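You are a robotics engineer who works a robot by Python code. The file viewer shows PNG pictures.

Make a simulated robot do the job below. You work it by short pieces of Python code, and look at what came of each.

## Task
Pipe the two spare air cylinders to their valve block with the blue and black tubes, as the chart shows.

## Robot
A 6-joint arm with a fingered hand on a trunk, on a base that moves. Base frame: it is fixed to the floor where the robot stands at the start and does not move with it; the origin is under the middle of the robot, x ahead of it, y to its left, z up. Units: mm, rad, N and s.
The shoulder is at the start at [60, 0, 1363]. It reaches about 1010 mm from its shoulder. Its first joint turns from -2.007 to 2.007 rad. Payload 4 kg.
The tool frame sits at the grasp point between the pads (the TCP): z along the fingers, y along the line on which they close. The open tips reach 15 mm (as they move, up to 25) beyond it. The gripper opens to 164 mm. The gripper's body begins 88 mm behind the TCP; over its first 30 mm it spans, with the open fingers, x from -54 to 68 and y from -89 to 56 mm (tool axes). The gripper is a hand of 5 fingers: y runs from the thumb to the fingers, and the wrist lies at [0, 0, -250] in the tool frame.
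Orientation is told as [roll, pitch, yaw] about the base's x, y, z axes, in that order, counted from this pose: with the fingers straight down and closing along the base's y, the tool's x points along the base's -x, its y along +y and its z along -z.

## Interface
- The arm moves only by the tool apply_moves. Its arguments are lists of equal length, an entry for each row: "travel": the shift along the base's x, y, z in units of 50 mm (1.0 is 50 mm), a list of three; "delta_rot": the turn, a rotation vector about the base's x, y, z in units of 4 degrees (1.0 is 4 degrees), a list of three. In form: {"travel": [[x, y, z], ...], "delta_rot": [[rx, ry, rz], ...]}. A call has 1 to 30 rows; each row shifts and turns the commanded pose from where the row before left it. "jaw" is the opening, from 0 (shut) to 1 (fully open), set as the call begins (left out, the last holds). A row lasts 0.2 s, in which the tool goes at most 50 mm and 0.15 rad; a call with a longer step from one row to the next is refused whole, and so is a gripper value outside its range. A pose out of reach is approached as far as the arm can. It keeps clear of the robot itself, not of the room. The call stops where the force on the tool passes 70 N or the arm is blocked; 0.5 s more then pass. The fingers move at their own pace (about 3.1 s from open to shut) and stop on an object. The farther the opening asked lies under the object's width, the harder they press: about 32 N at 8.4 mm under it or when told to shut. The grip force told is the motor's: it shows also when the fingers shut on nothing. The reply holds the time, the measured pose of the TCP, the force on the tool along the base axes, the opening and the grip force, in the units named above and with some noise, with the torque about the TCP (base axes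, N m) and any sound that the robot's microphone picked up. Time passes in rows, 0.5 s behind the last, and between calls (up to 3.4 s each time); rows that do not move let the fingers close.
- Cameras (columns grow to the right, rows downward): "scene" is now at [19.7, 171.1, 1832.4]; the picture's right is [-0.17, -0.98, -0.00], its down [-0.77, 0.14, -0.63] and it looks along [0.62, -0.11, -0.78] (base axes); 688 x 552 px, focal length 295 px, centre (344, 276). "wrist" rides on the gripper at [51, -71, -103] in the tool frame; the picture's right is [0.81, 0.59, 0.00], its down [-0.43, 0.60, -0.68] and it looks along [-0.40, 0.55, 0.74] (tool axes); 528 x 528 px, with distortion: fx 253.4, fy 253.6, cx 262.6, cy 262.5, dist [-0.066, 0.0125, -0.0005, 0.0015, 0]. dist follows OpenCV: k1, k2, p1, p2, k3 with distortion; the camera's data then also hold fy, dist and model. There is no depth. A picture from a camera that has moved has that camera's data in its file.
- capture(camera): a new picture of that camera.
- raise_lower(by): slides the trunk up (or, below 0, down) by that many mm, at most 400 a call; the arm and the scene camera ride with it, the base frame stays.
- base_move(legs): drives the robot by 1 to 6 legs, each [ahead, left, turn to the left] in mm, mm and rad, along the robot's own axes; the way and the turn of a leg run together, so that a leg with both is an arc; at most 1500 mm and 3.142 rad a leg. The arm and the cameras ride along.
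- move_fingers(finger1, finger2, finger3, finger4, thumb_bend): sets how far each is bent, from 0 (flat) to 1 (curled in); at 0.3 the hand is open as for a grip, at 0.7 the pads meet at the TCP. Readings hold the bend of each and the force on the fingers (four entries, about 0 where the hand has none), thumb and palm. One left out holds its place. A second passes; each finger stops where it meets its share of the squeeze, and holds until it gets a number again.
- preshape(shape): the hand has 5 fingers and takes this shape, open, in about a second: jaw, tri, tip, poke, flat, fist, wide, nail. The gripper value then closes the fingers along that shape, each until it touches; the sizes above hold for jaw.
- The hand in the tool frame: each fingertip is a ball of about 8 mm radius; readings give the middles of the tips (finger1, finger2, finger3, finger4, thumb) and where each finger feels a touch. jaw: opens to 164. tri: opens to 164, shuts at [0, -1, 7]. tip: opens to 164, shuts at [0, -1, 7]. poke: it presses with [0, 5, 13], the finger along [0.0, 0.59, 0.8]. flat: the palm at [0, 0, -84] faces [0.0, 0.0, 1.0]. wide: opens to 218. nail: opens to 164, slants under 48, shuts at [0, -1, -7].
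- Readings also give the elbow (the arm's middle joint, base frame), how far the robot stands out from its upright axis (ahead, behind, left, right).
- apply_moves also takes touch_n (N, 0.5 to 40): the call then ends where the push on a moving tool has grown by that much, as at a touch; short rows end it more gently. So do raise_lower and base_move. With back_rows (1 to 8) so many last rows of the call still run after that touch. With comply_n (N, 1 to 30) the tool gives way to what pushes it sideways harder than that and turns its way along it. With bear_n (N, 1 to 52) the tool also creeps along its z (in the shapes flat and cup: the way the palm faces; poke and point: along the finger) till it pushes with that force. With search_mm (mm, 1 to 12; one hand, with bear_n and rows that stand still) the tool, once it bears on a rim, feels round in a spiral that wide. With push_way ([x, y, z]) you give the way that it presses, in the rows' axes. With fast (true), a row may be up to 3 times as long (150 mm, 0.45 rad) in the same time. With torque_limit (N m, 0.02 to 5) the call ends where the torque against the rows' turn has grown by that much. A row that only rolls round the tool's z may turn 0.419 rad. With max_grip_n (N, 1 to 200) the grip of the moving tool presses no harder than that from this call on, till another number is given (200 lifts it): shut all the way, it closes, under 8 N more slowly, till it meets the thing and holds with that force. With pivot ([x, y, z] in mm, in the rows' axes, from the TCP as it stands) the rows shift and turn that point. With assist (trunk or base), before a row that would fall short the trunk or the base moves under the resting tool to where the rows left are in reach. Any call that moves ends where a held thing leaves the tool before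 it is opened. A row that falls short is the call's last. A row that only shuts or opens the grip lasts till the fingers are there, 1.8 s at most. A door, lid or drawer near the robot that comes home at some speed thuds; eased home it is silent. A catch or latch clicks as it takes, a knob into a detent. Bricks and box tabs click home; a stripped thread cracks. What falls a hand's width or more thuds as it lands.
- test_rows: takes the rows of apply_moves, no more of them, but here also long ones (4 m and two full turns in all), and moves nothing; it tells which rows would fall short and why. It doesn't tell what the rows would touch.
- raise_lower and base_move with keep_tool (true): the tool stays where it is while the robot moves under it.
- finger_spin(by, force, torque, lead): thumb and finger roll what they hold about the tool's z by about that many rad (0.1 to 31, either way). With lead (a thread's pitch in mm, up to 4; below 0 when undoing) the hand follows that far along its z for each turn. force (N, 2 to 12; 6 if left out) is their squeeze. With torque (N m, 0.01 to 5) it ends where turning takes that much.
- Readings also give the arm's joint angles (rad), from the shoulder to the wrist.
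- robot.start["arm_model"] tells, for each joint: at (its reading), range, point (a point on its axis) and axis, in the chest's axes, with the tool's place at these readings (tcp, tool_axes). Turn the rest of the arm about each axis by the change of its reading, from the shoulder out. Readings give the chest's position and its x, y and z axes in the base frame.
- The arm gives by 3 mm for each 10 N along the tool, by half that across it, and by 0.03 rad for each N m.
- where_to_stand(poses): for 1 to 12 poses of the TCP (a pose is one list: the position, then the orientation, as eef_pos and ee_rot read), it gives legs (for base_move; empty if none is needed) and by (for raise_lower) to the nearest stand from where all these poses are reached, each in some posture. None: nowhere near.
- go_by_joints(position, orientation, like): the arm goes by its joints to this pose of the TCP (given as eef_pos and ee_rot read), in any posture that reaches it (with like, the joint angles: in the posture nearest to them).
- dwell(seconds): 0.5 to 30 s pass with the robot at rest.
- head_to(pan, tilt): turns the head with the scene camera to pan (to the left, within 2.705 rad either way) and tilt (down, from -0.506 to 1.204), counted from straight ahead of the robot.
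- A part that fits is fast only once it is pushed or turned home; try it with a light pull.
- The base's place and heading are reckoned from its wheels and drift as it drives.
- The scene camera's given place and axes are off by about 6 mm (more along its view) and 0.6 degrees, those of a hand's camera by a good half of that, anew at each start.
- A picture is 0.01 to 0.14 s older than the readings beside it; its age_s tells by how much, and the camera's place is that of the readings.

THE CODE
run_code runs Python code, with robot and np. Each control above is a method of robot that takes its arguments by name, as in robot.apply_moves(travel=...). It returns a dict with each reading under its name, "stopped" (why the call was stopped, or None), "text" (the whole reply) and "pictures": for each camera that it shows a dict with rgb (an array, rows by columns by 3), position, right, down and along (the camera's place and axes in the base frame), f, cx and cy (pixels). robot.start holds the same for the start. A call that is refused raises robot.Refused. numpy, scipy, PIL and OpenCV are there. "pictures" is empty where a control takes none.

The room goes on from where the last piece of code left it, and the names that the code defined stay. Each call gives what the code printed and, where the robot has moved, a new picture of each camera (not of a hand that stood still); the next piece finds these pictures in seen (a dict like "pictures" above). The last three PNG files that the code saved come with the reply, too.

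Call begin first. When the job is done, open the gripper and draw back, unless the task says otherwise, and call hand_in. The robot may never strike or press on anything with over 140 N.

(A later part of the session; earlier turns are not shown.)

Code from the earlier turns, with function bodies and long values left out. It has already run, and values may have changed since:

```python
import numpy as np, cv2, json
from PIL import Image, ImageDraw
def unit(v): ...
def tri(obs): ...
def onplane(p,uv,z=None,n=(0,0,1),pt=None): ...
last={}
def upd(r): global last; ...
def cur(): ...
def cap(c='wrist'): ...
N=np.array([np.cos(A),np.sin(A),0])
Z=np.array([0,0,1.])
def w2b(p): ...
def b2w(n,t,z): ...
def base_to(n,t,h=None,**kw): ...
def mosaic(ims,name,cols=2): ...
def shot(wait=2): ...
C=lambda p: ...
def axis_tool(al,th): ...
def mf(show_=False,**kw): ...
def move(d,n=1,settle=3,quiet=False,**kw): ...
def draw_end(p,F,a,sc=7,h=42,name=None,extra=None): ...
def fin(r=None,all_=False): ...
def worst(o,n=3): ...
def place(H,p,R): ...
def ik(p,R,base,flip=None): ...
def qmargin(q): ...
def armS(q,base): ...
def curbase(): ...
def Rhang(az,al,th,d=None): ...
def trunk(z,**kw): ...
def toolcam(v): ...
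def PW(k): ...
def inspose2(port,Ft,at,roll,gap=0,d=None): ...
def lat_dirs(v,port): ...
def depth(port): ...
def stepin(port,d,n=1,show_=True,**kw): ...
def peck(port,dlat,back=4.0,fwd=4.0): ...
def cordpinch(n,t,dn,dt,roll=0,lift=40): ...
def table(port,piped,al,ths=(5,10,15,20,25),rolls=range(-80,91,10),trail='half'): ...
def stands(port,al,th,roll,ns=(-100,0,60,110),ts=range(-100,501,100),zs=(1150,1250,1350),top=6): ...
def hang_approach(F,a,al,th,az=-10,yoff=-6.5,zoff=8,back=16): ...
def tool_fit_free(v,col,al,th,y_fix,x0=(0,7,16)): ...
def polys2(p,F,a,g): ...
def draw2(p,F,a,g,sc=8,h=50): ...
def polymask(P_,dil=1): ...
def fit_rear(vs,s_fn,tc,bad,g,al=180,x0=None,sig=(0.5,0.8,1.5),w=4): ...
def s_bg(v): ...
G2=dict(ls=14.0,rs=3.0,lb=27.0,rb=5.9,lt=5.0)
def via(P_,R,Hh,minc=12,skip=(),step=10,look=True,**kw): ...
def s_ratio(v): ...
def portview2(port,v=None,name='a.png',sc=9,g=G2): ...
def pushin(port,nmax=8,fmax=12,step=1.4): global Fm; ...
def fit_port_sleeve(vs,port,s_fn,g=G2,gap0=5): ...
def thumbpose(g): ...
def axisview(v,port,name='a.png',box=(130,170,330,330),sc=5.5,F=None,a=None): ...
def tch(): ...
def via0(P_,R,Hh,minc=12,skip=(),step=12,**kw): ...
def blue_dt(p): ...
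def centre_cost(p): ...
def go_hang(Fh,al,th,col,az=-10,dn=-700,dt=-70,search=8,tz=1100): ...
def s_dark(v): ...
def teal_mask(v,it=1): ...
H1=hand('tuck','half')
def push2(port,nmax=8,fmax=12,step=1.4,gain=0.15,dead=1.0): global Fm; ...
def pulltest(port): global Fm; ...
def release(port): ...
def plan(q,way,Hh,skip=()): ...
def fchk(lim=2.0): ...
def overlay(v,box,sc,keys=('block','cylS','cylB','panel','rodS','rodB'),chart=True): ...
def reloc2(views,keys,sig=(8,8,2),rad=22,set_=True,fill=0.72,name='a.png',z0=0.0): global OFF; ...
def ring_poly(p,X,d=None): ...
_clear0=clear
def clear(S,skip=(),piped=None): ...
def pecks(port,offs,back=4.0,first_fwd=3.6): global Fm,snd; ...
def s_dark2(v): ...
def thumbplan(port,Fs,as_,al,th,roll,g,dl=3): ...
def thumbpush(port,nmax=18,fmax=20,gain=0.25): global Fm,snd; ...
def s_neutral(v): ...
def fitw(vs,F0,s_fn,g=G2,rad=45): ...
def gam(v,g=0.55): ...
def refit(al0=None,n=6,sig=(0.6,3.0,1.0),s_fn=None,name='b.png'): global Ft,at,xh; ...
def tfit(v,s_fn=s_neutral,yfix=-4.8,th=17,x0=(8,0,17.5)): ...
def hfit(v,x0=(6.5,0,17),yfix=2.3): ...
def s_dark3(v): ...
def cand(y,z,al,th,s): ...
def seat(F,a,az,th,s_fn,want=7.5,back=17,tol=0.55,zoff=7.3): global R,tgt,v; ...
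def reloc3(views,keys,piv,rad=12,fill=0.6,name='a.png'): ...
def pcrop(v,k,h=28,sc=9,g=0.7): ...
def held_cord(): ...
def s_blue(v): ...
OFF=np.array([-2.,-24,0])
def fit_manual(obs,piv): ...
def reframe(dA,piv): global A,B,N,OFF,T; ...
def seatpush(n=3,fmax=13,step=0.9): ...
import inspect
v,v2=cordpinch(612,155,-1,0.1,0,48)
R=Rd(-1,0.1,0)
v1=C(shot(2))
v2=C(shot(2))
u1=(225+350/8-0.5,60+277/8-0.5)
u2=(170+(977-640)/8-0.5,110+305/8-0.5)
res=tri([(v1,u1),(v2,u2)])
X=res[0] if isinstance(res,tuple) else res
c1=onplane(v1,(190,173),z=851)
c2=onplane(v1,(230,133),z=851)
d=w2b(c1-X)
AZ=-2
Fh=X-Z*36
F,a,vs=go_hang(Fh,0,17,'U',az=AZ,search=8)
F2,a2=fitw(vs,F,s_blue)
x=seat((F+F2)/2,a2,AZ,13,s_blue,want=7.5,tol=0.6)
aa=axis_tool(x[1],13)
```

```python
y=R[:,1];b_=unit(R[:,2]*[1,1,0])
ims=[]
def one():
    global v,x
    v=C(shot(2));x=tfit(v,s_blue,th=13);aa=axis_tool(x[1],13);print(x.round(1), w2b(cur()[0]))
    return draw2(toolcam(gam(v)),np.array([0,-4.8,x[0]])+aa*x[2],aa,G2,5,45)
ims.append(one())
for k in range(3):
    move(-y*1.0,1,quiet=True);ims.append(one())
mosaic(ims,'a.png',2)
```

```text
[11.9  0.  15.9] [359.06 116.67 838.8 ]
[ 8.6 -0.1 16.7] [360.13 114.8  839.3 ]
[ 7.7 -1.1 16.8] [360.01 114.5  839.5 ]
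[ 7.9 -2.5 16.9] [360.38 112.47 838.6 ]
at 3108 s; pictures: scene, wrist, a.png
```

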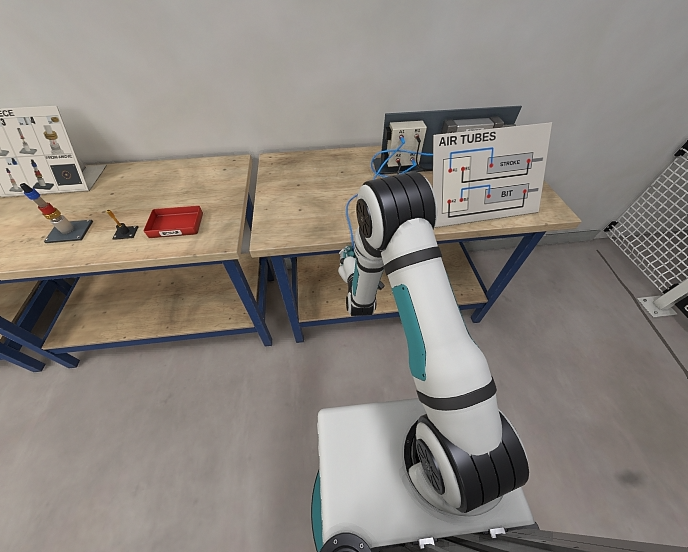

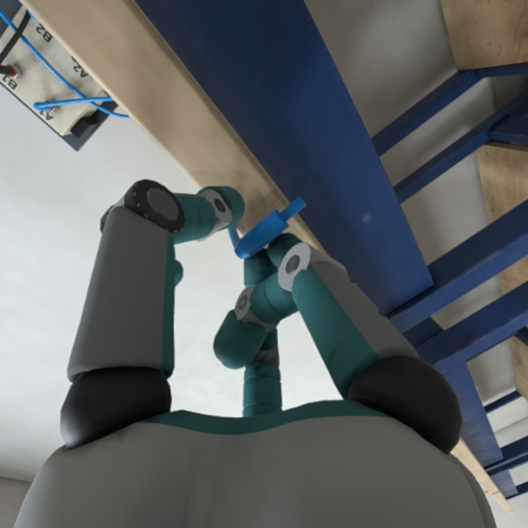

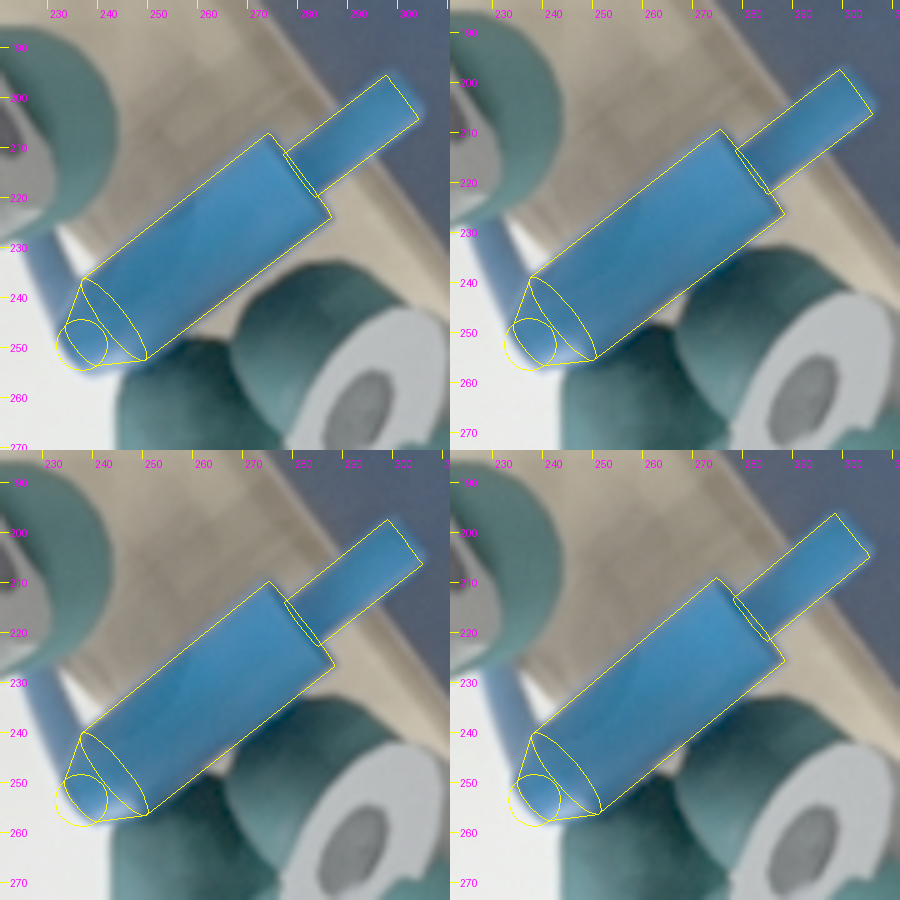

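```python
move(R[:,1]*0.7,1,quiet=True)
for i in range(3):
    mf(thumb_bend=0.70);fin()
print(tch())
v=C(shot(2))
mosaic([draw2(toolcam(gam(v)),*cand(-1,7,-1,13,17.5),G2,6,45)],'a.png',1)
```

```text
t 3109.8 bend [1.0, 0.66, 0.66, 0.45, 0.7] ff [0.0, 5.7, 5.6, 0.0, 9.8, 0.1] tips [[6.9, 12.2, 7.9], [-7.6, 13.1, 8.2], [0.0, -10.3, 8.9]] ['touch: [-, [5.7, 7.1, 8.2], [-4.9, 7.8, 6.3], -, [-0.1, -5.1, 8.6]]'] F [-0.1 -0.2 -0.1] 
t 3110.7 bend [1.0, 0.66, 0.66, 0.45, 0.7] ff [0.0, 9.2, 9.2, 0.1, 17.8, 0.0] tips [[8.1, 13.3, 9.7], [-7.0, 12.8, 9.2], [-0.1, -8.7, 7.2]] ['touch: [-, [6.9, 8.5, 8.1], [-5.9, 8.0, 7.2], -, [0.7, -3.5, 6.4]]'] F [0.1 0.  0.1] 
t 3111.6 bend [1.0, 0.66, 0.66, 0.45, 0.7] ff [0.0, 9.2, 9.0, 0.1, 17.7, 0.1] tips [[8.1, 13.3, 9.7], [-7.0, 12.8, 9.2], [-0.1, -8.7, 7.2]] ['touch: [-, [6.6, 8.1, 8.0], [-6.0, 7.9, 6.4], -, [0.3, -3.8, 7.2]]'] F [-0.1  0.1  0.1] 
[None, [6.6, 8.1, 8.0], [-6.0, 7.9, 6.4], None, [0.3, -3.8, 7.2]]
at 3112 s; pictures: scene, wrist, a.png
```

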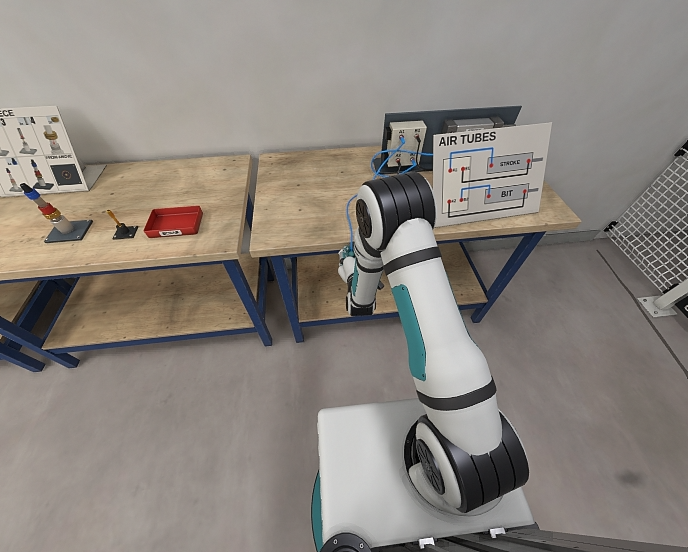

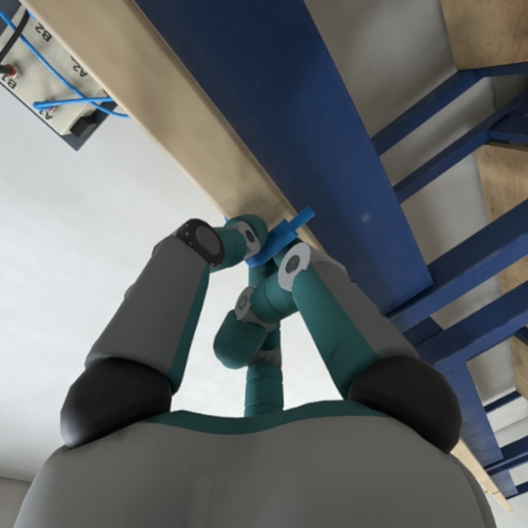

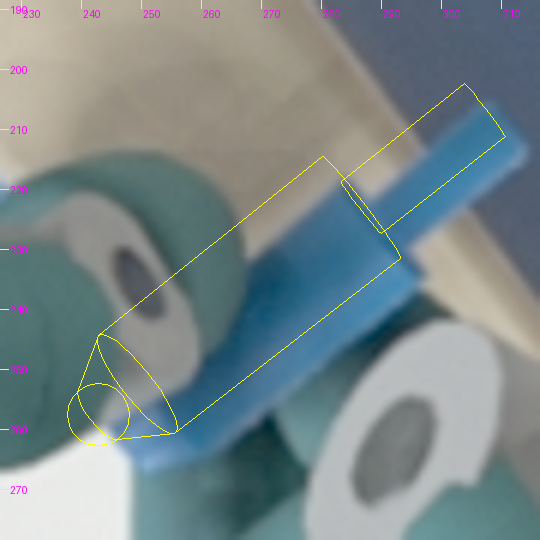

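```python
r=upd(robot.dwell(seconds=5));fin()
r=upd(robot.dwell(seconds=5));fin()
v=C(shot(3))
cs=[(2.4,7,-1,13,17.8),(2.4,6.5,-2,13,17.8),(2.4,7,0,17,17.8),(3,7,-1,15,18.4)]
mosaic([draw2(toolcam(gam(v)),*cand(*c),G2,6,45) for c in cs],'a.png',2)
```

```text
t 3117.1 bend [1.0, 0.66, 0.66, 0.45, 0.7] ff [0.0, 9.2, 9.1, 0.1, 17.9, 0.1] tips [[8.1, 13.3, 9.7], [-7.0, 12.8, 9.2], [-0.1, -8.7, 7.2]] ['touch: [-, [6.8, 7.9, 8.1], [-6.0, 7.9, 6.9], -, [-0.1, -4.5, 7.7]]'] F [-0.1 -0.1  0. ] 
t 3122.1 bend [1.0, 0.66, 0.66, 0.45, 0.7] ff [0.0, 9.2, 9.0, 0.0, 17.7, 0.1] tips [[8.1, 13.3, 9.7], [-7.0, 12.8, 9.2], [-0.1, -8.7, 7.2]] ['touch: [-, [6.8, 8.2, 7.9], [-6.0, 7.6, 6.8], -, [0.6, -3.9, 7.0]]'] F [ 0.  -0.2 -0. ]
at 3123 s; pictures: scene, wrist, a.png
```

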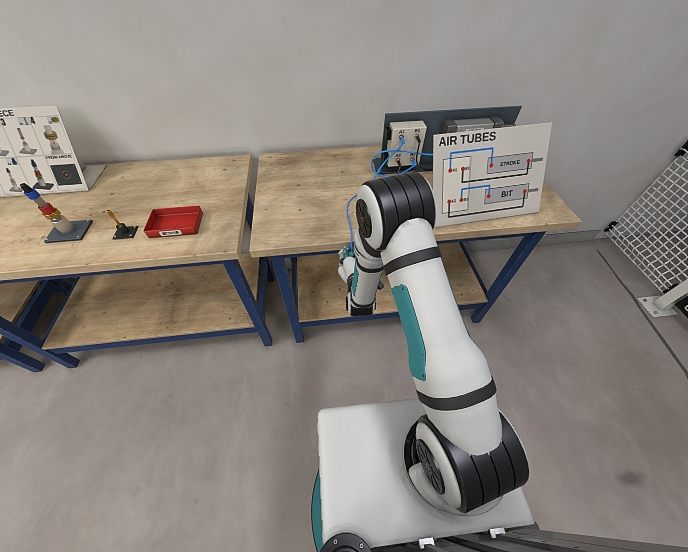

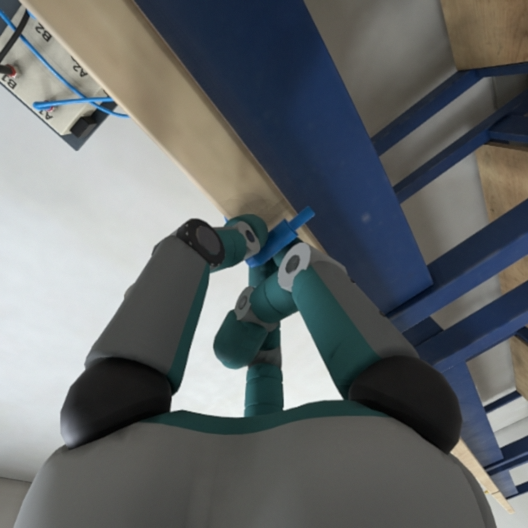

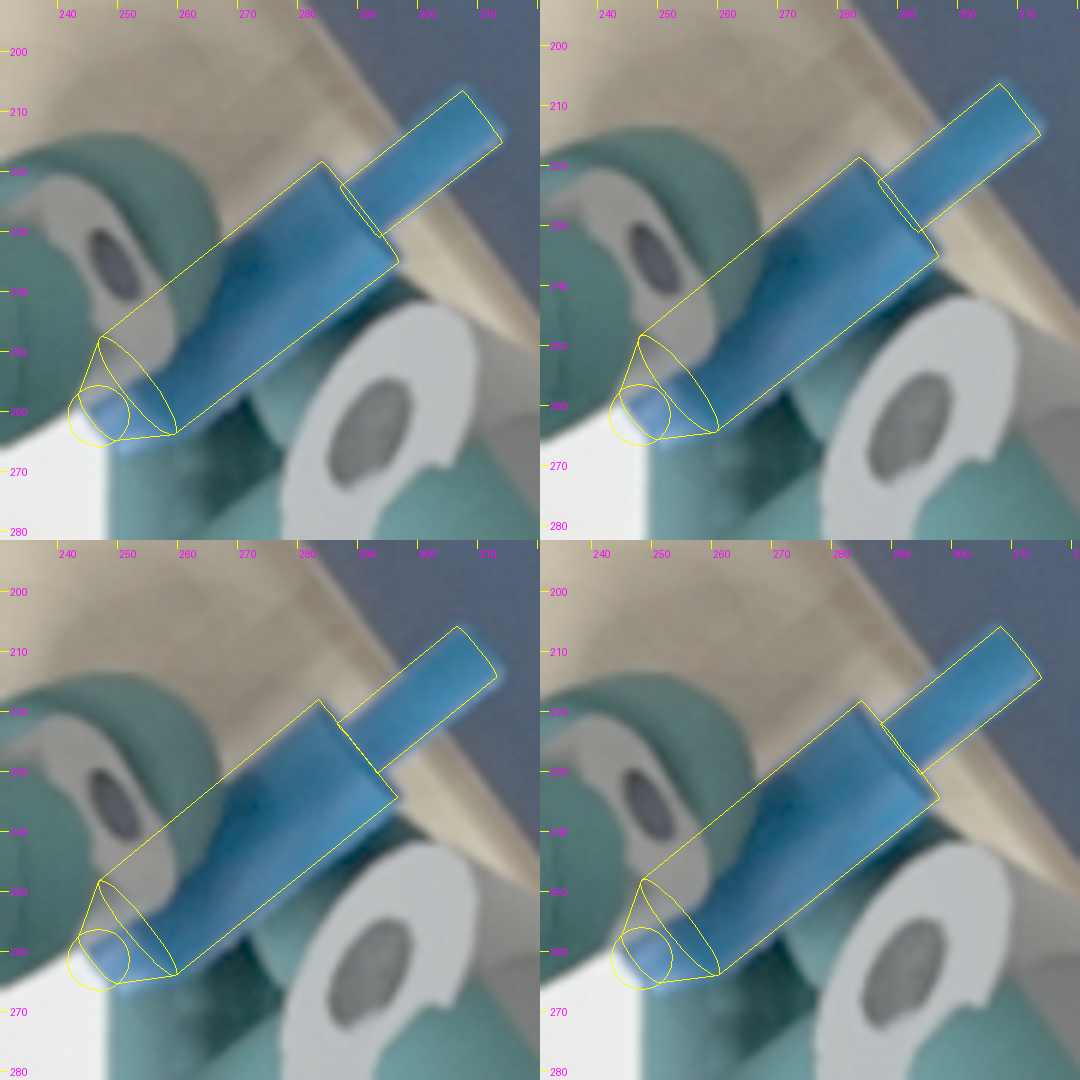

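```python
Ft,at=cand(2.4,7,-1,14,17.8)
r=move(Z*40+N*5,5,quiet=True);fchk()
r=move(Z*130+N*20,10,quiet=True);fchk();fin()
for k in ['A1','B1','A2','B2','Sc','Sr','Bc','Br']: print(k,w2b(PW(k)))
print(curbase(),last['joint angles'])
```

```text
t 3127.2 bend [1.0, 0.66, 0.66, 0.45, 0.7] ff [0.0, 9.0, 9.0, 0.0, 17.7, 0.0] tips [[8.1, 13.3, 9.7], [-7.0, 12.8, 9.2], [-0.1, -8.7, 7.2]] ['touch: [-, [7.4, 7.7, 8.5], [-6.5, 7.6, 7.5], -, [-0.2, -3.9, 6.6]]'] F [0.1 0.1 0. ] 
A1 [ 750.05 -120.28 1021.75]
B1 [ 750.05 -180.18 1021.75]
A2 [ 750.05 -120.28  926.55]
B2 [ 750.05 -180.18  926.55]
Sc [ 750.05 -317.18 1021.75]
Sr [ 750.05 -504.38 1021.55]
Bc [ 750.05 -317.18  926.55]
Br [ 750.05 -504.38  926.45]
(np.float64(-331.2995184079638), np.float64(36.29489086154255), -0.006000000000000005, np.float64(1101.9)) [-0.213, 0.457, 0.0, 2.176, 0.318, -0.859, -1.728]
at 3128 s; pictures: scene, wrist
```

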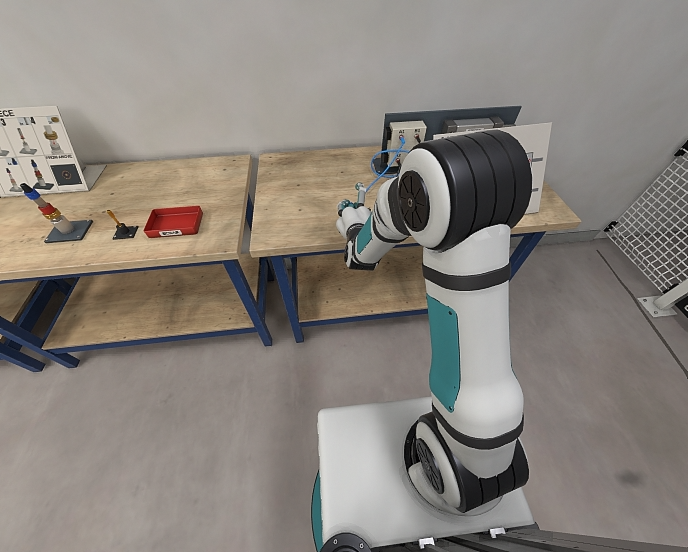

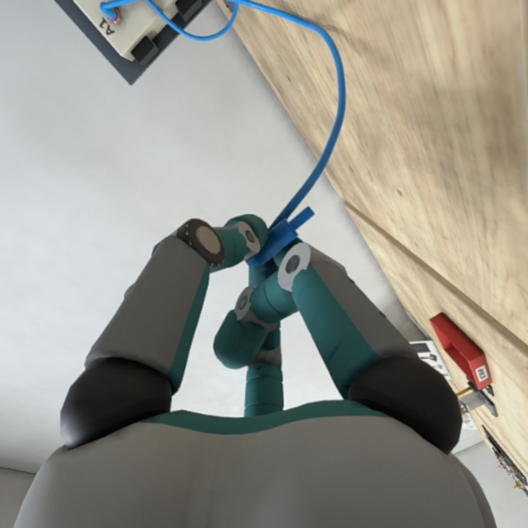

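```python
for roll in (10,15,18,20,22,25,28,30,33,36):
    o=clear(np.vstack([place(H1,*inspose2('Sc',Ft,at,roll,gap=g)) for g in (-3,10,24)]),skip=('Sc',))
    p,Rr=inspose2('Sc',Ft,at,roll,gap=0)
    out=[]
    for bt in (-160,-127,-100):
        s=[q for q in ik(p,Rr,(-100,bt,0,1330)) if q[5]<0]
        if s: out.append((bt,round(float(qmargin(s[0])),2),round(float(s[0][5]),2),worst(clear(armS(s[0],(-100,bt,0,1330))),1)))
    print(roll,worst(o),out)
pI,RI=inspose2('Sc',Ft,at,24,gap=24)
print(w2b(pI),[w2b(RI[:,i]) for i in range(3)])
```

```text
10 [('cylS', 11.3), ('chart2', 35.9), ('block', 48.6)] [(-160, -0.1, -0.83, [('chart2', 117.8)]), (-127, -0.12, -0.84, [('chart2', 117.8)]), (-100, -0.14, -0.86, [('chart2', 117.8)])]
15 [('cylS', 11.3), ('chart2', 36.4), ('block', 45.8)] [(-160, 0.03, -0.81, [('chart2', 114.3)]), (-127, 0.01, -0.82, [('chart2', 114.3)]), (-100, -0.01, -0.83, [('chart2', 114.3)])]
18 [('cylS', 11.3), ('chart2', 36.4), ('block', 44.5)] [(-160, 0.1, -0.81, [('chart2', 111.5)]), (-127, 0.08, -0.81, [('chart2', 111.5)]), (-100, 0.07, -0.82, [('chart2', 111.5)])]
20 [('cylS', 11.3), ('chart2', 36.5), ('block', 41.0)] [(-160, 0.16, -0.81, [('chart2', 109.3)]), (-127, 0.14, -0.81, [('chart2', 109.3)]), (-100, 0.12, -0.81, [('chart2', 109.3)])]
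22 [('cylS', 11.3), ('chart2', 36.6), ('block', 37.1)] [(-160, 0.21, -0.82, [('chart2', 106.9)]), (-127, 0.19, -0.81, [('chart2', 106.9)]), (-100, 0.17, -0.81, [('chart2', 106.9)])]
25 [('cylS', 11.3), ('block', 31.0), ('chart2', 36.7)] [(-160, 0.28, -0.83, [('chart2', 102.9)]), (-127, 0.27, -0.82, [('chart2', 102.9)]), (-100, 0.25, -0.81, [('chart2', 102.9)])]
28 [('cylS', 11.3), ('block', 24.7), ('chart2', 36.7)] [(-160, 0.36, -0.84, [('chart2', 98.5)]), (-127, 0.34, -0.82, [('chart2', 98.5)]), (-100, 0.33, -0.82, [('chart2', 98.5)])]
30 [('cylS', 11.3), ('block', 20.4), ('chart2', 36.8)] [(-160, 0.4, -0.85, [('chart2', 95.3)]), (-127, 0.39, -0.83, [('chart2', 95.3)]), (-100, 0.38, -0.82, [('chart2', 95.1)])]
33 [('cylS', 11.3), ('block', 13.9), ('B1', 35.6)] [(-160, 0.47, -0.87, [('chart2', 89.9)]), (-127, 0.47, -0.85, [('chart2', 89.7)]), (-100, 0.46, -0.83, [('chart2', 89.4)])]
36 [('block', 7.2), ('cylS', 11.3), ('B1', 28.5)] [(-160, 0.52, -0.89, [('chart2', 83.5)]), (-127, 0.54, -0.87, [('chart2', 83.4)]), (-100, 0.53, -0.85, [('chart2', 83.2)])]
[ 706.6  -312.22 1026.99] [array([0.97, 0.08, 0.23]), array([-0.02, -0.92,  0.4 ]), array([ 0.24, -0.39, -0.89])]
at 3128 s; pictures: none, as the robot has not moved
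```

```python
p0,R0_=cur();RH=Rhang(-10,0,13);q=np.array(last['joint angles'])
b0=(-331,36,0,1102)
way=[(p0,R0_,b0),(b2w(470,50,1100),RH,b0),(b2w(470,50,1100),RH,(-331,36,0,1250)),(b2w(470,50,1100),RH,(-150,110,0,1250)),(b2w(470,50,1100),RH,(-150,110,0,1300)),
     (b2w(590,0,1140),RI,(-150,110,0,1300)),(b2w(590,0,1170),RI,(-150,110,0,1330)),(b2w(630,-50,1170),RI,(-150,110,0,1330)),(b2w(680,-287,1170),RI,(-100,-127,0,1330)),(b2w(695,-312,1100),RI,(-100,-127,0,1330)),(pI,RI,(-100,-127,0,1330))]
plan(q,way,H1,skip=('Sc',))
```

```text
[ 470.   50. 1100.] (-331, 36, 0, 1102) tether 310  q [-0.11  0.44  0.    1.89  0.52 -0.58 -1.95] margin 0.39 jump 0.02 [('table', 142.6), ('chart2', 205.0), ('chart1', 270.7)]
[ 470.   50. 1100.] (-331, 36, 0, 1250) tether 310  q [-0.11  0.74  0.    1.87  0.38 -0.84 -1.76] margin 0.57 jump 0.02 [('chart2', 205.0), ('table', 214.7), ('chart1', 273.6)]
[ 470.   50. 1100.] (-150, 110, 0, 1250) tether 310  q [ 0.06  0.49  0.    2.45  0.13 -1.14 -1.6 ] margin 0.12 jump 0.04 [('chart2', 205.0), ('table', 214.7), ('chart1', 273.6)]
[ 470.   50. 1100.] (-150, 110, 0, 1300) tether 310  q [ 0.06  0.66  0.    2.39  0.12 -1.26 -1.58] margin 0.12 jump 0.01 [('chart2', 205.0), ('table', 214.7), ('chart1', 273.6)]
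[ 590.    0. 1140.] (-150, 110, 0, 1300) tether 211  q [ 0.02  0.7   0.    1.43  2.58 -0.82 -1.27] margin 0.16 jump 0.18 [('chart2', 139.1), ('A1', 181.3), ('block', 192.2)]
[ 590.    0. 1170.] (-150, 110, 0, 1330) tether 229  q [ 0.02  0.7   0.    1.43  2.58 -0.82 -1.27] margin 0.28 jump 0 [('chart2', 139.1), ('A1', 181.3), ('block', 192.2)]
[ 630.  -50. 1170.] (-150, 110, 0, 1330) tether 186  q [ 0.09  0.83  0.    1.22  2.63 -0.86 -1.41] margin 0.23 jump 0.02 [('chart2', 107.4), ('A1', 159.1), ('block', 164.7)]
[ 680. -287. 1170.] (-100, -127, 0, 1330) tether 226  q [ 0.09  0.83  0.    1.22  2.63 -0.86 -1.41] margin 0.23 jump 0.0 [('chart2', 28.9), ('gusL', 93.3), ('B1', 129.7)]
[ 695. -312. 1100.] (-100, -127, 0, 1330) tether 208  q [ 0.13  0.98  0.    1.13  2.61 -0.79 -1.4 ] margin 0.23 jump 0.01 [('chart2', 27.2), ('cylS', 70.1), ('gusL', 81.6)]
[ 707. -312. 1027.] (-100, -127, 0, 1330) tether 192  q [ 0.13  1.14  0.    1.03  2.58 -0.74 -1.35] margin 0.25 jump 0.01 [('chart2', 27.6), ('cylS', 38.3), ('block', 41.9)]
at 3128 s; pictures: none, as the robot has not moved
```

```python
v=via(b2w(470,50,1100),RH,H1,look=False);fchk()
trunk(1250,keep_tool=True);fchk()
base_to(-150,110,keep_tool=True);fchk()
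trunk(1300,keep_tool=True);fchk();fin()
v=via(b2w(570,10,1150),RI,H1,step=10,ang=0.08);fchk();fin()
```

```text
q [-0.12  0.44  0.    1.89  0.52 -0.58 -1.95] margin 0.39 jump 0.02 [('table', 142.6), ('chart2', 205.0), ('chart1', 270.7)]
base (array([-148.59,  111.15]), 0.06) None tcp [ 471.15   49.4  1100.6 ]
t 3141.9 bend [1.0, 0.66, 0.65, 0.45, 0.7] ff [0.1, 9.1, 8.7, 0.1, 17.5, 0.0] tips [[8.1, 13.3, 9.7], [-7.0, 12.8, 9.2], [-0.1, -8.7, 7.2]] ['touch: [-, [7.2, 8.7, 8.7], [-5.3, 7.4, 7.4], -, [-0.5, -4.2, 7.1]]'] F [1.2 0.  1.1] 
  q [-0.    0.63  0.    1.53  2.56 -0.8  -1.24] margin 0.14 jump 0.17 [('chart2', 151.5), ('table', 196.3), ('A1', 204.8)]
t 3151.8 bend [1.0, 0.65, 0.65, 0.45, 0.7] ff [0.0, 8.8, 7.7, 0.0, 17.4, 0.0] tips [[8.1, 13.3, 9.7], [-7.7, 12.8, 9.4], [0.6, -7.9, 7.9]] ['touch: [-, [8.6, 7.6, 7.5], [-6.3, 8.9, 7.6], -, [-0.3, -3.2, 5.8]]'] F [-0.6 -0.  -0.4]
at 3152 s; pictures: scene, wrist
```

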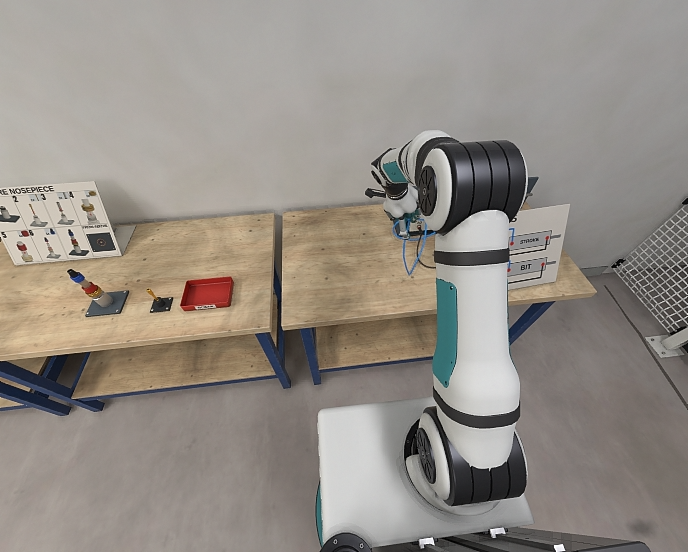

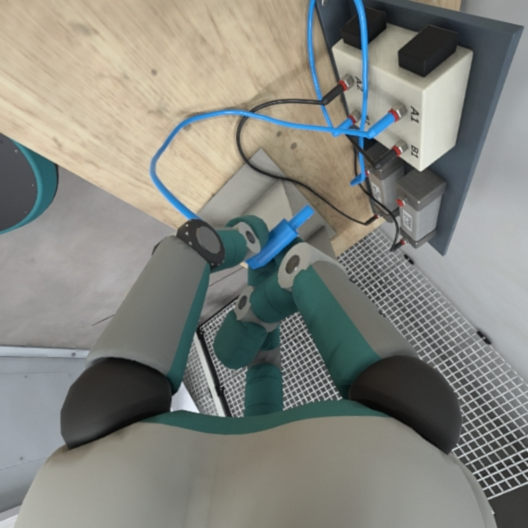

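```python
cs=[(2.4,7,-1,14,17.8),(2.8,6.5,-1,14,17.8)]
mosaic([draw2(toolcam(gam(v)),*cand(*c),G2,6,45) for c in cs],'a.png',2)
v=via(b2w(640,-50,1160),RI,H1,step=10);fchk()
r=trunk(1450);fchk();fin();print(w2b(cur()[0]),curbase())
```

```text
q [ 0.09  0.82  0.    1.18  2.65 -0.9  -1.44] margin 0.21 jump 0.03 [('chart2', 107.7), ('A1', 146.4), ('block', 150.7)]
t 3157.4 bend [1.0, 0.65, 0.65, 0.45, 0.7] ff [0.1, 8.8, 7.7, 0.0, 17.3, 0.0] tips [[8.1, 13.3, 9.7], [-7.7, 12.8, 9.4], [0.6, -7.9, 7.9]] ['touch: [-, [7.6, 8.7, 7.4], [-6.3, 9.3, 6.9], -, [0.5, -3.0, 6.4]]'] F [ 0.1 -0.1 -0.7] 
[ 640.03  -50.81 1308.3 ] (np.float64(-144.23064805768632), np.float64(113.36211960288949), -0.008000000000000007, np.float64(1448.5))
at 3158 s; pictures: scene, wrist, a.png
```

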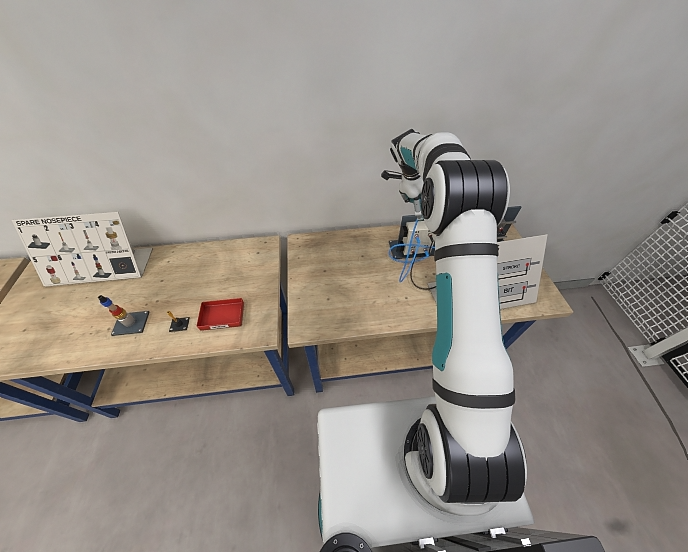

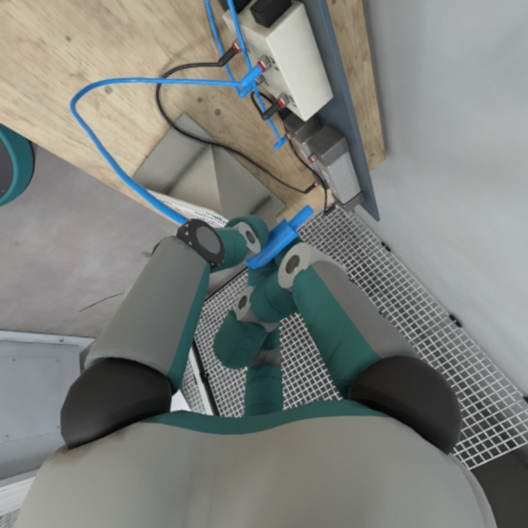

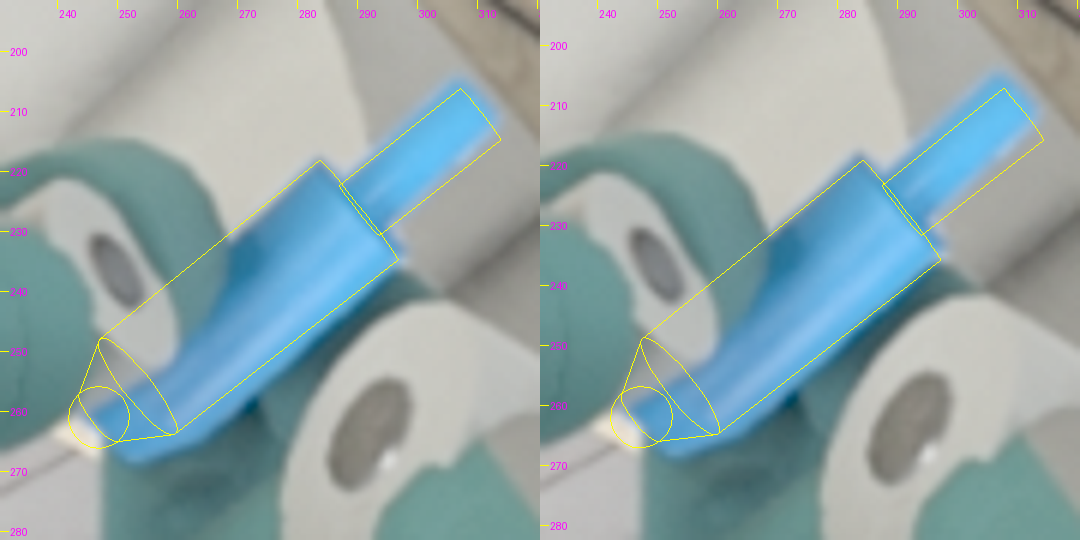

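```python
base_to(-100,-127);fchk();fin()
v=C(shot(2))
cs=[(2.8,7,-1,22,18.2),(2.8,7,-5,14,17.8),(2.8,7,-3,18,18),(2.8,6.5,-1,26,18.5)]
mosaic([draw2(toolcam(gam(v)),*cand(*c),G2,6,45) for c in cs],'a.png',2)
```

```text
base (array([-103.46, -126.86]), 0.057) None tcp [ 687.64 -293.6  1307.9 ]
t 3160.8 bend [1.0, 0.65, 0.65, 0.45, 0.7] ff [0.1, 8.8, 7.7, 0.1, 17.3, 0.0] tips [[8.1, 13.3, 9.7], [-7.7, 12.8, 9.4], [0.6, -7.9, 7.9]] ['touch: [-, [7.6, 8.2, 8.2], [-5.9, 7.7, 7.2], -, [1.2, -2.7, 6.0]]'] F [-0.3 -0.3  0.2]
at 3161 s; pictures: scene, wrist, a.png
```

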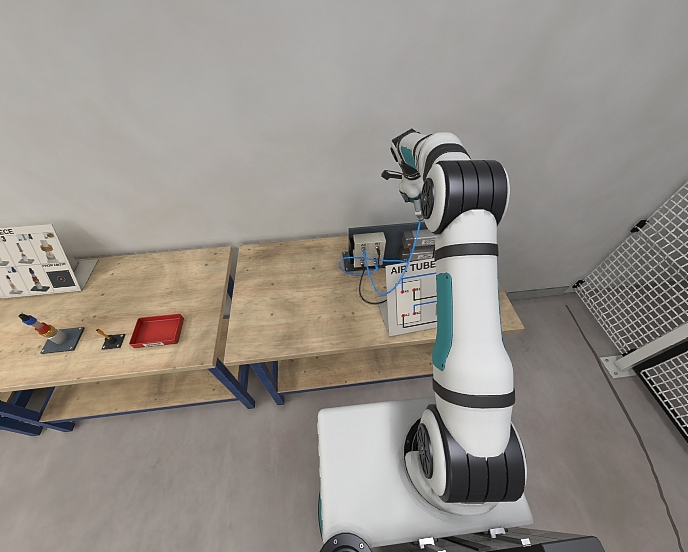

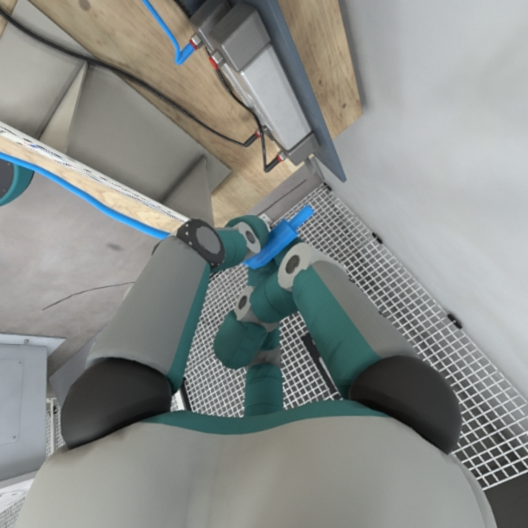

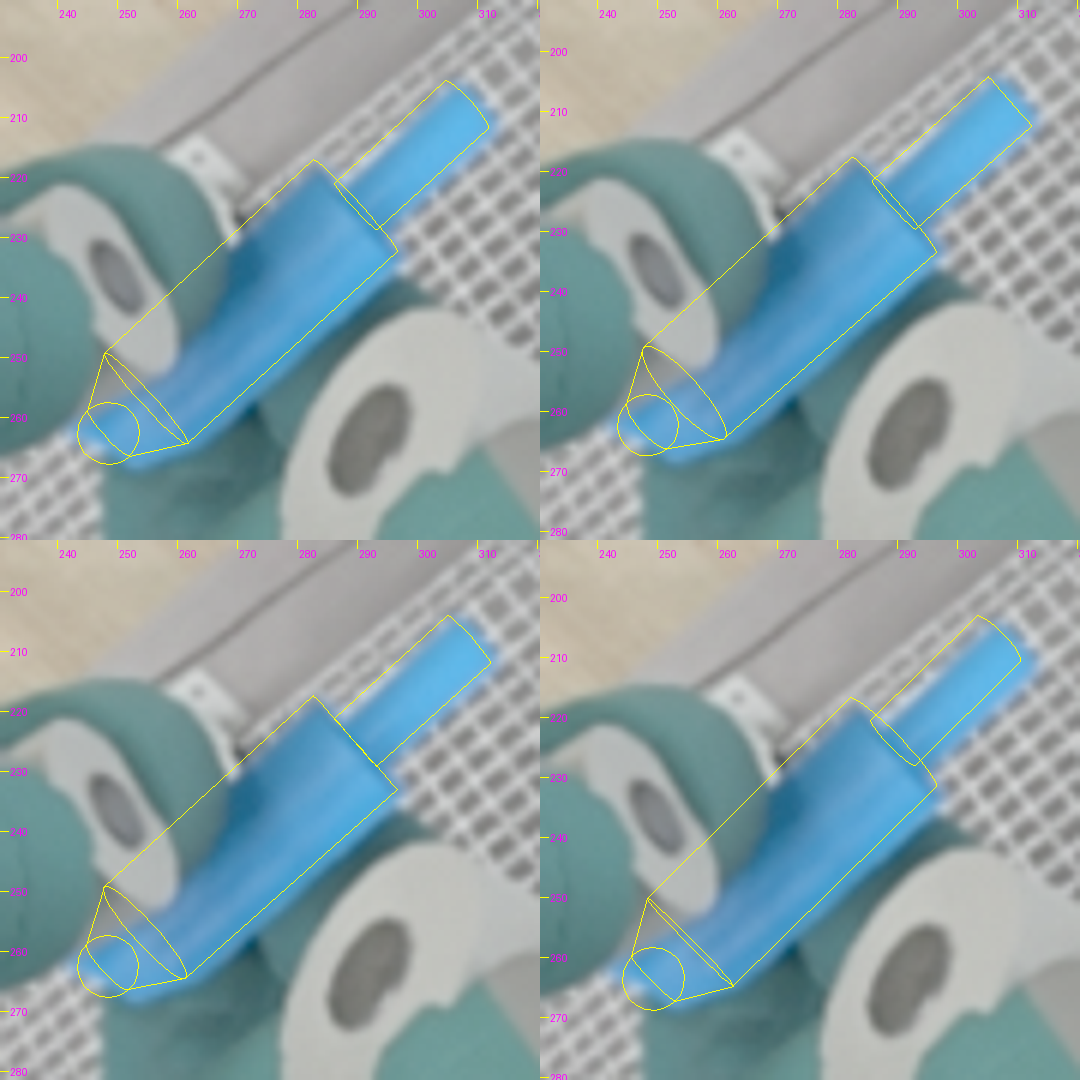

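```python
s=seen['scene']
Image.fromarray(s['rgb'][160:350,320:470]).resize((750,950),Image.BICUBIC).save('a.png')
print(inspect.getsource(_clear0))
```

```text
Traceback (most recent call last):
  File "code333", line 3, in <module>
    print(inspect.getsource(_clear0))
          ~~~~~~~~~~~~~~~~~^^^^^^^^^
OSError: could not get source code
at 3161 s; pictures: a.png
```

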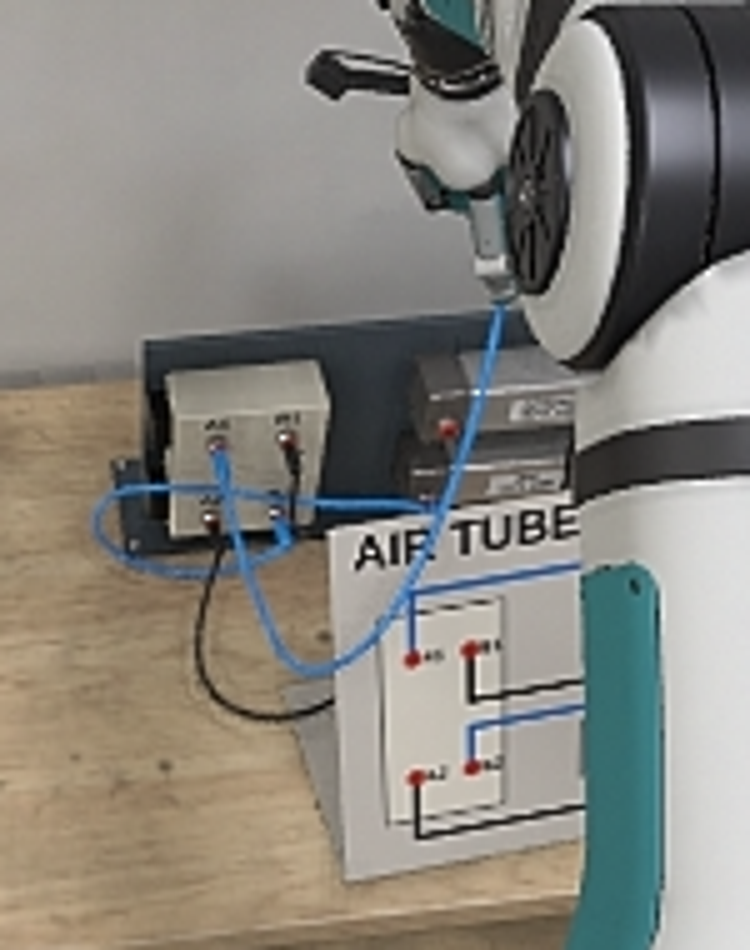

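```python
Ft,at=cand(3.0,7,-2,18,18.3)
pI,RI2=inspose2('Sc',Ft,at,24,gap=24)
p0,R0_=cur();q=np.array(last['joint angles'])
pb=w2b(p0)
way=[(p0,R0_,(-100,-127,0,1450)),(b2w(pb[0],pb[1]+240,pb[2]),R0_,(-100,113,0,1450)),(b2w(pb[0],pb[1]+240,pb[2]-120),R0_,(-100,113,0,1330)),
 (b2w(690,-60,1085),RI2,(-100,113,0,1330)),(b2w(690,-300,1085),RI2,(-100,-127,0,1330)),(pI,RI2,(-100,-127,0,1330))]
plan(q,way,H1,skip=('Sc',))
```

```text
[ 688.  -54. 1307.] (-100, 113, 0, 1450) tether 295  q [ 0.1   0.83  0.    1.16  2.65 -0.9  -1.45] margin 0.21 jump 0.0 [('chart2', 161.7), ('gusL', 221.3), ('panel', 244.6)]
[ 688.  -54. 1187.] (-100, 113, 0, 1330) tether 181  q [ 0.1   0.83  0.    1.16  2.65 -0.9  -1.45] margin 0.21 jump 0 [('chart2', 126.7), ('block', 141.0), ('sol1', 149.4)]
[ 690.  -60. 1085.] (-100, 113, 0, 1330) tether 91  q [ 0.12  0.94  0.    1.26  2.53 -0.65 -1.28] margin 0.21 jump 0.02 [('A1', 63.8), ('block', 65.7), ('sol1', 74.6)]
[ 690. -300. 1085.] (-100, -127, 0, 1330) tether 192  q [ 0.12  0.94  0.    1.26  2.53 -0.65 -1.28] margin 0.33 jump 0.0 [('chart2', 21.1), ('B1', 39.7), ('A1', 39.8)]
[ 706. -312. 1027.] (-100, -127, 0, 1330) tether 192  q [ 0.13  1.09  0.    1.14  2.51 -0.62 -1.27] margin 0.33 jump 0.01 [('chart2', 21.1), ('cylS', 40.5), ('block', 47.8)]
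at 3161 s; pictures: none, as the robot has not moved
```

```python
print('chart corner',w2b(onplane(s,(320+330/5,160+528/5),z=1117)),'foot',w2b(onplane(s,(320+345/5,160+880/5),z=849)))
base_to(-100,70);fchk();fin()
v=C(shot(1))
```

```text
chart corner [ 584.02 -173.61 1117.  ] foot [ 441.92 -188.24  849.  ]
base (array([-92.63,  66.05]), 0.056) None tcp [ 693.03  -99.62 1307.5 ]
t 3163.4 bend [1.0, 0.65, 0.65, 0.45, 0.7] ff [0.0, 8.8, 7.6, 0.0, 17.4, 0.0] tips [[8.1, 13.3, 9.7], [-7.7, 12.8, 9.4], [0.6, -7.9, 7.9]] ['touch: [-, [7.9, 8.8, 7.9], [-6.4, 8.4, 7.0], -, [1.3, -2.9, 6.3]]'] F [-0.3  0.9 -0.4]
at 3165 s; pictures: scene, wrist
```

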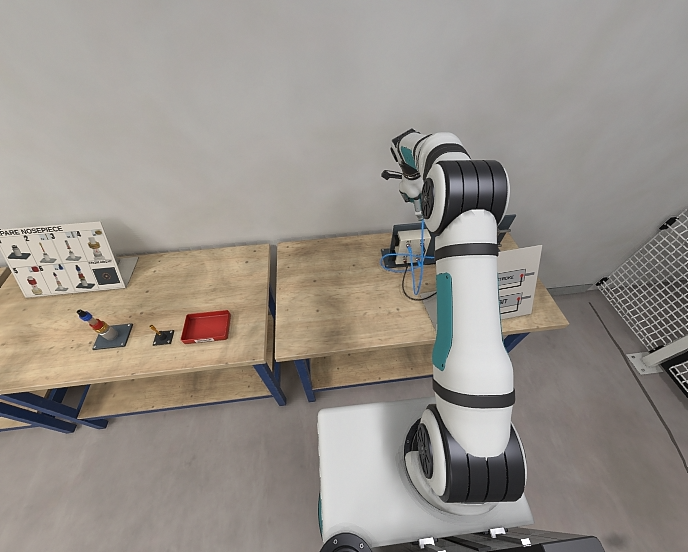

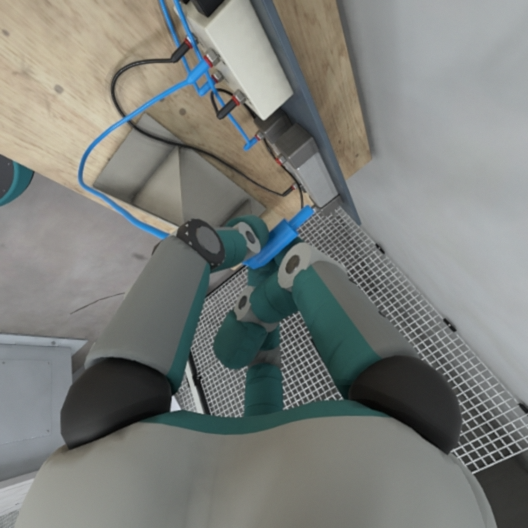

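```python
trunk(1330);fchk();fin()
va=C(shot(1));sa=cap('scene') if False else None
v=via(b2w(695,-105,1095),RI2,H1,step=8);fchk();fin()
mosaic([Image.fromarray(gam(x)['rgb']) for x in (va,v)],'a.png',2)
```

```text
t 3166.6 bend [1.0, 0.65, 0.65, 0.45, 0.7] ff [0.0, 8.7, 7.6, 0.0, 17.3, 0.0] tips [[8.1, 13.3, 9.7], [-7.7, 12.8, 9.4], [0.6, -7.9, 7.9]] ['touch: [-, [8.2, 8.4, 8.2], [-5.3, 8.2, 7.4], -, [1.5, -2.9, 6.0]]'] F [-0.5  0.1 -0.6] 
  q [ 0.1   0.91  0.    1.28  2.53 -0.66 -1.28] margin 0.21 jump 0.02 [('A1', 51.2), ('block', 65.3), ('sol1', 76.1)]
t 3171.7 bend [1.0, 0.65, 0.65, 0.45, 0.7] ff [0.0, 8.8, 7.4, 0.0, 17.2, 0.0] tips [[8.1, 13.3, 9.7], [-7.7, 12.8, 9.4], [0.6, -7.9, 7.9]] ['touch: [-, [8.1, 8.2, 8.1], [-6.1, 8.2, 6.8], -, [1.4, -2.1, 6.4]]'] F [ 0.1 -0.2 -0.3]
at 3172 s; pictures: scene, wrist, a.png
```

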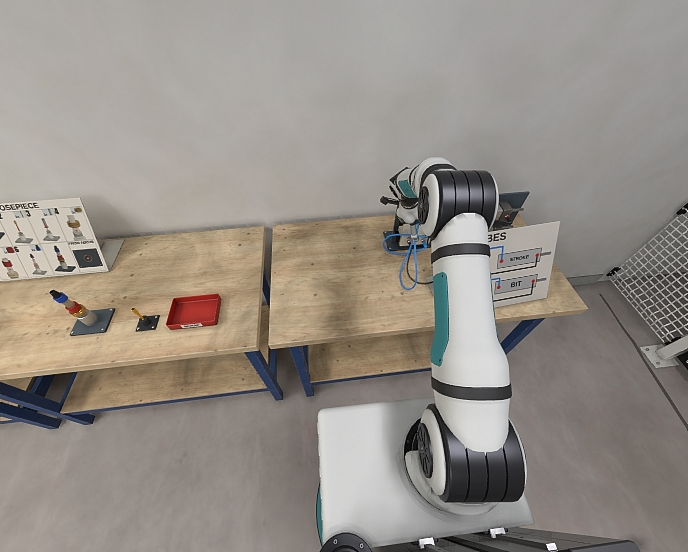

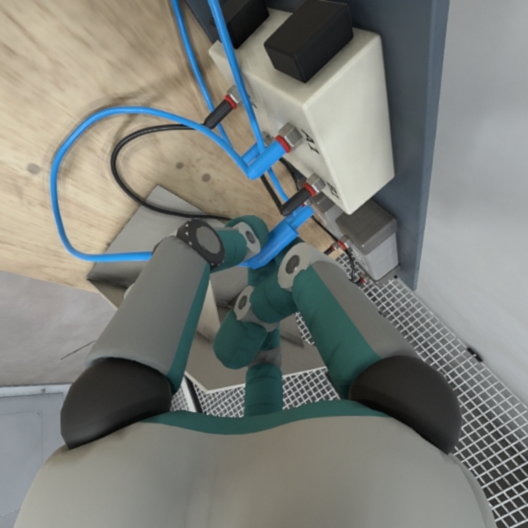

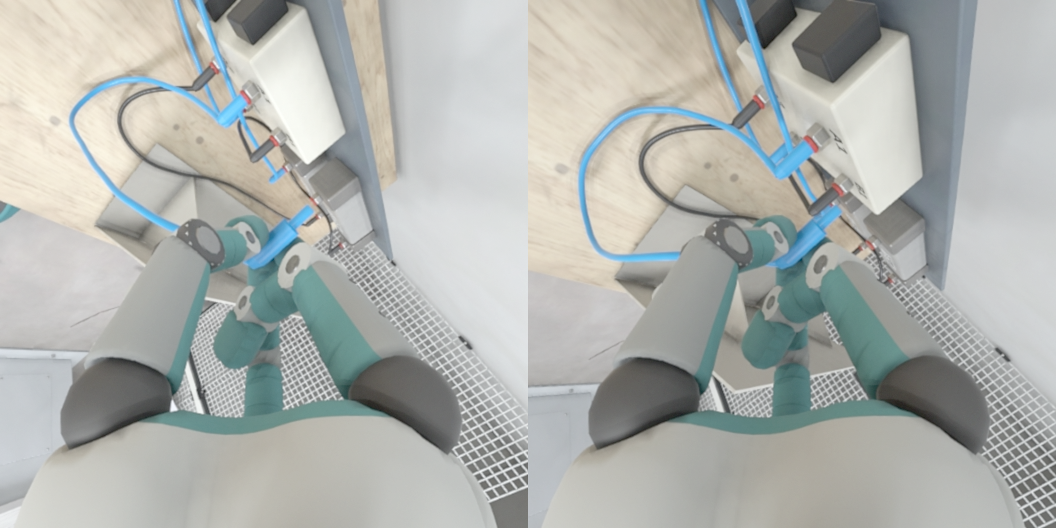

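```python
overlay(gam(v),(60,0,460,420),2.6).save('a.png')
reloc2([va,v],['A1','B1','A2'],(8,8,1.5),rad=16,set_=False,fill=0.4,name='b.png');print(OFF)
```

```text
offset [3.8 7.2 0.2] sd [0.4 0.8 1.1] [(0, 'A1', 0.71, [-0.2, -0.1]), (0, 'B1', 0.96, [-0.2, -0.6]), (0, 'A2', 0.95, [0.4, -0.6]), (1, 'A1', 0.72, [-0.2, 1.0]), (1, 'B1', 0.9, [-0.4, 0.4]), (1, 'A2', 0.97, [0.5, 0.1])]
[ 5.55 10.12  0.25]
at 3172 s; pictures: a.png, b.png
```

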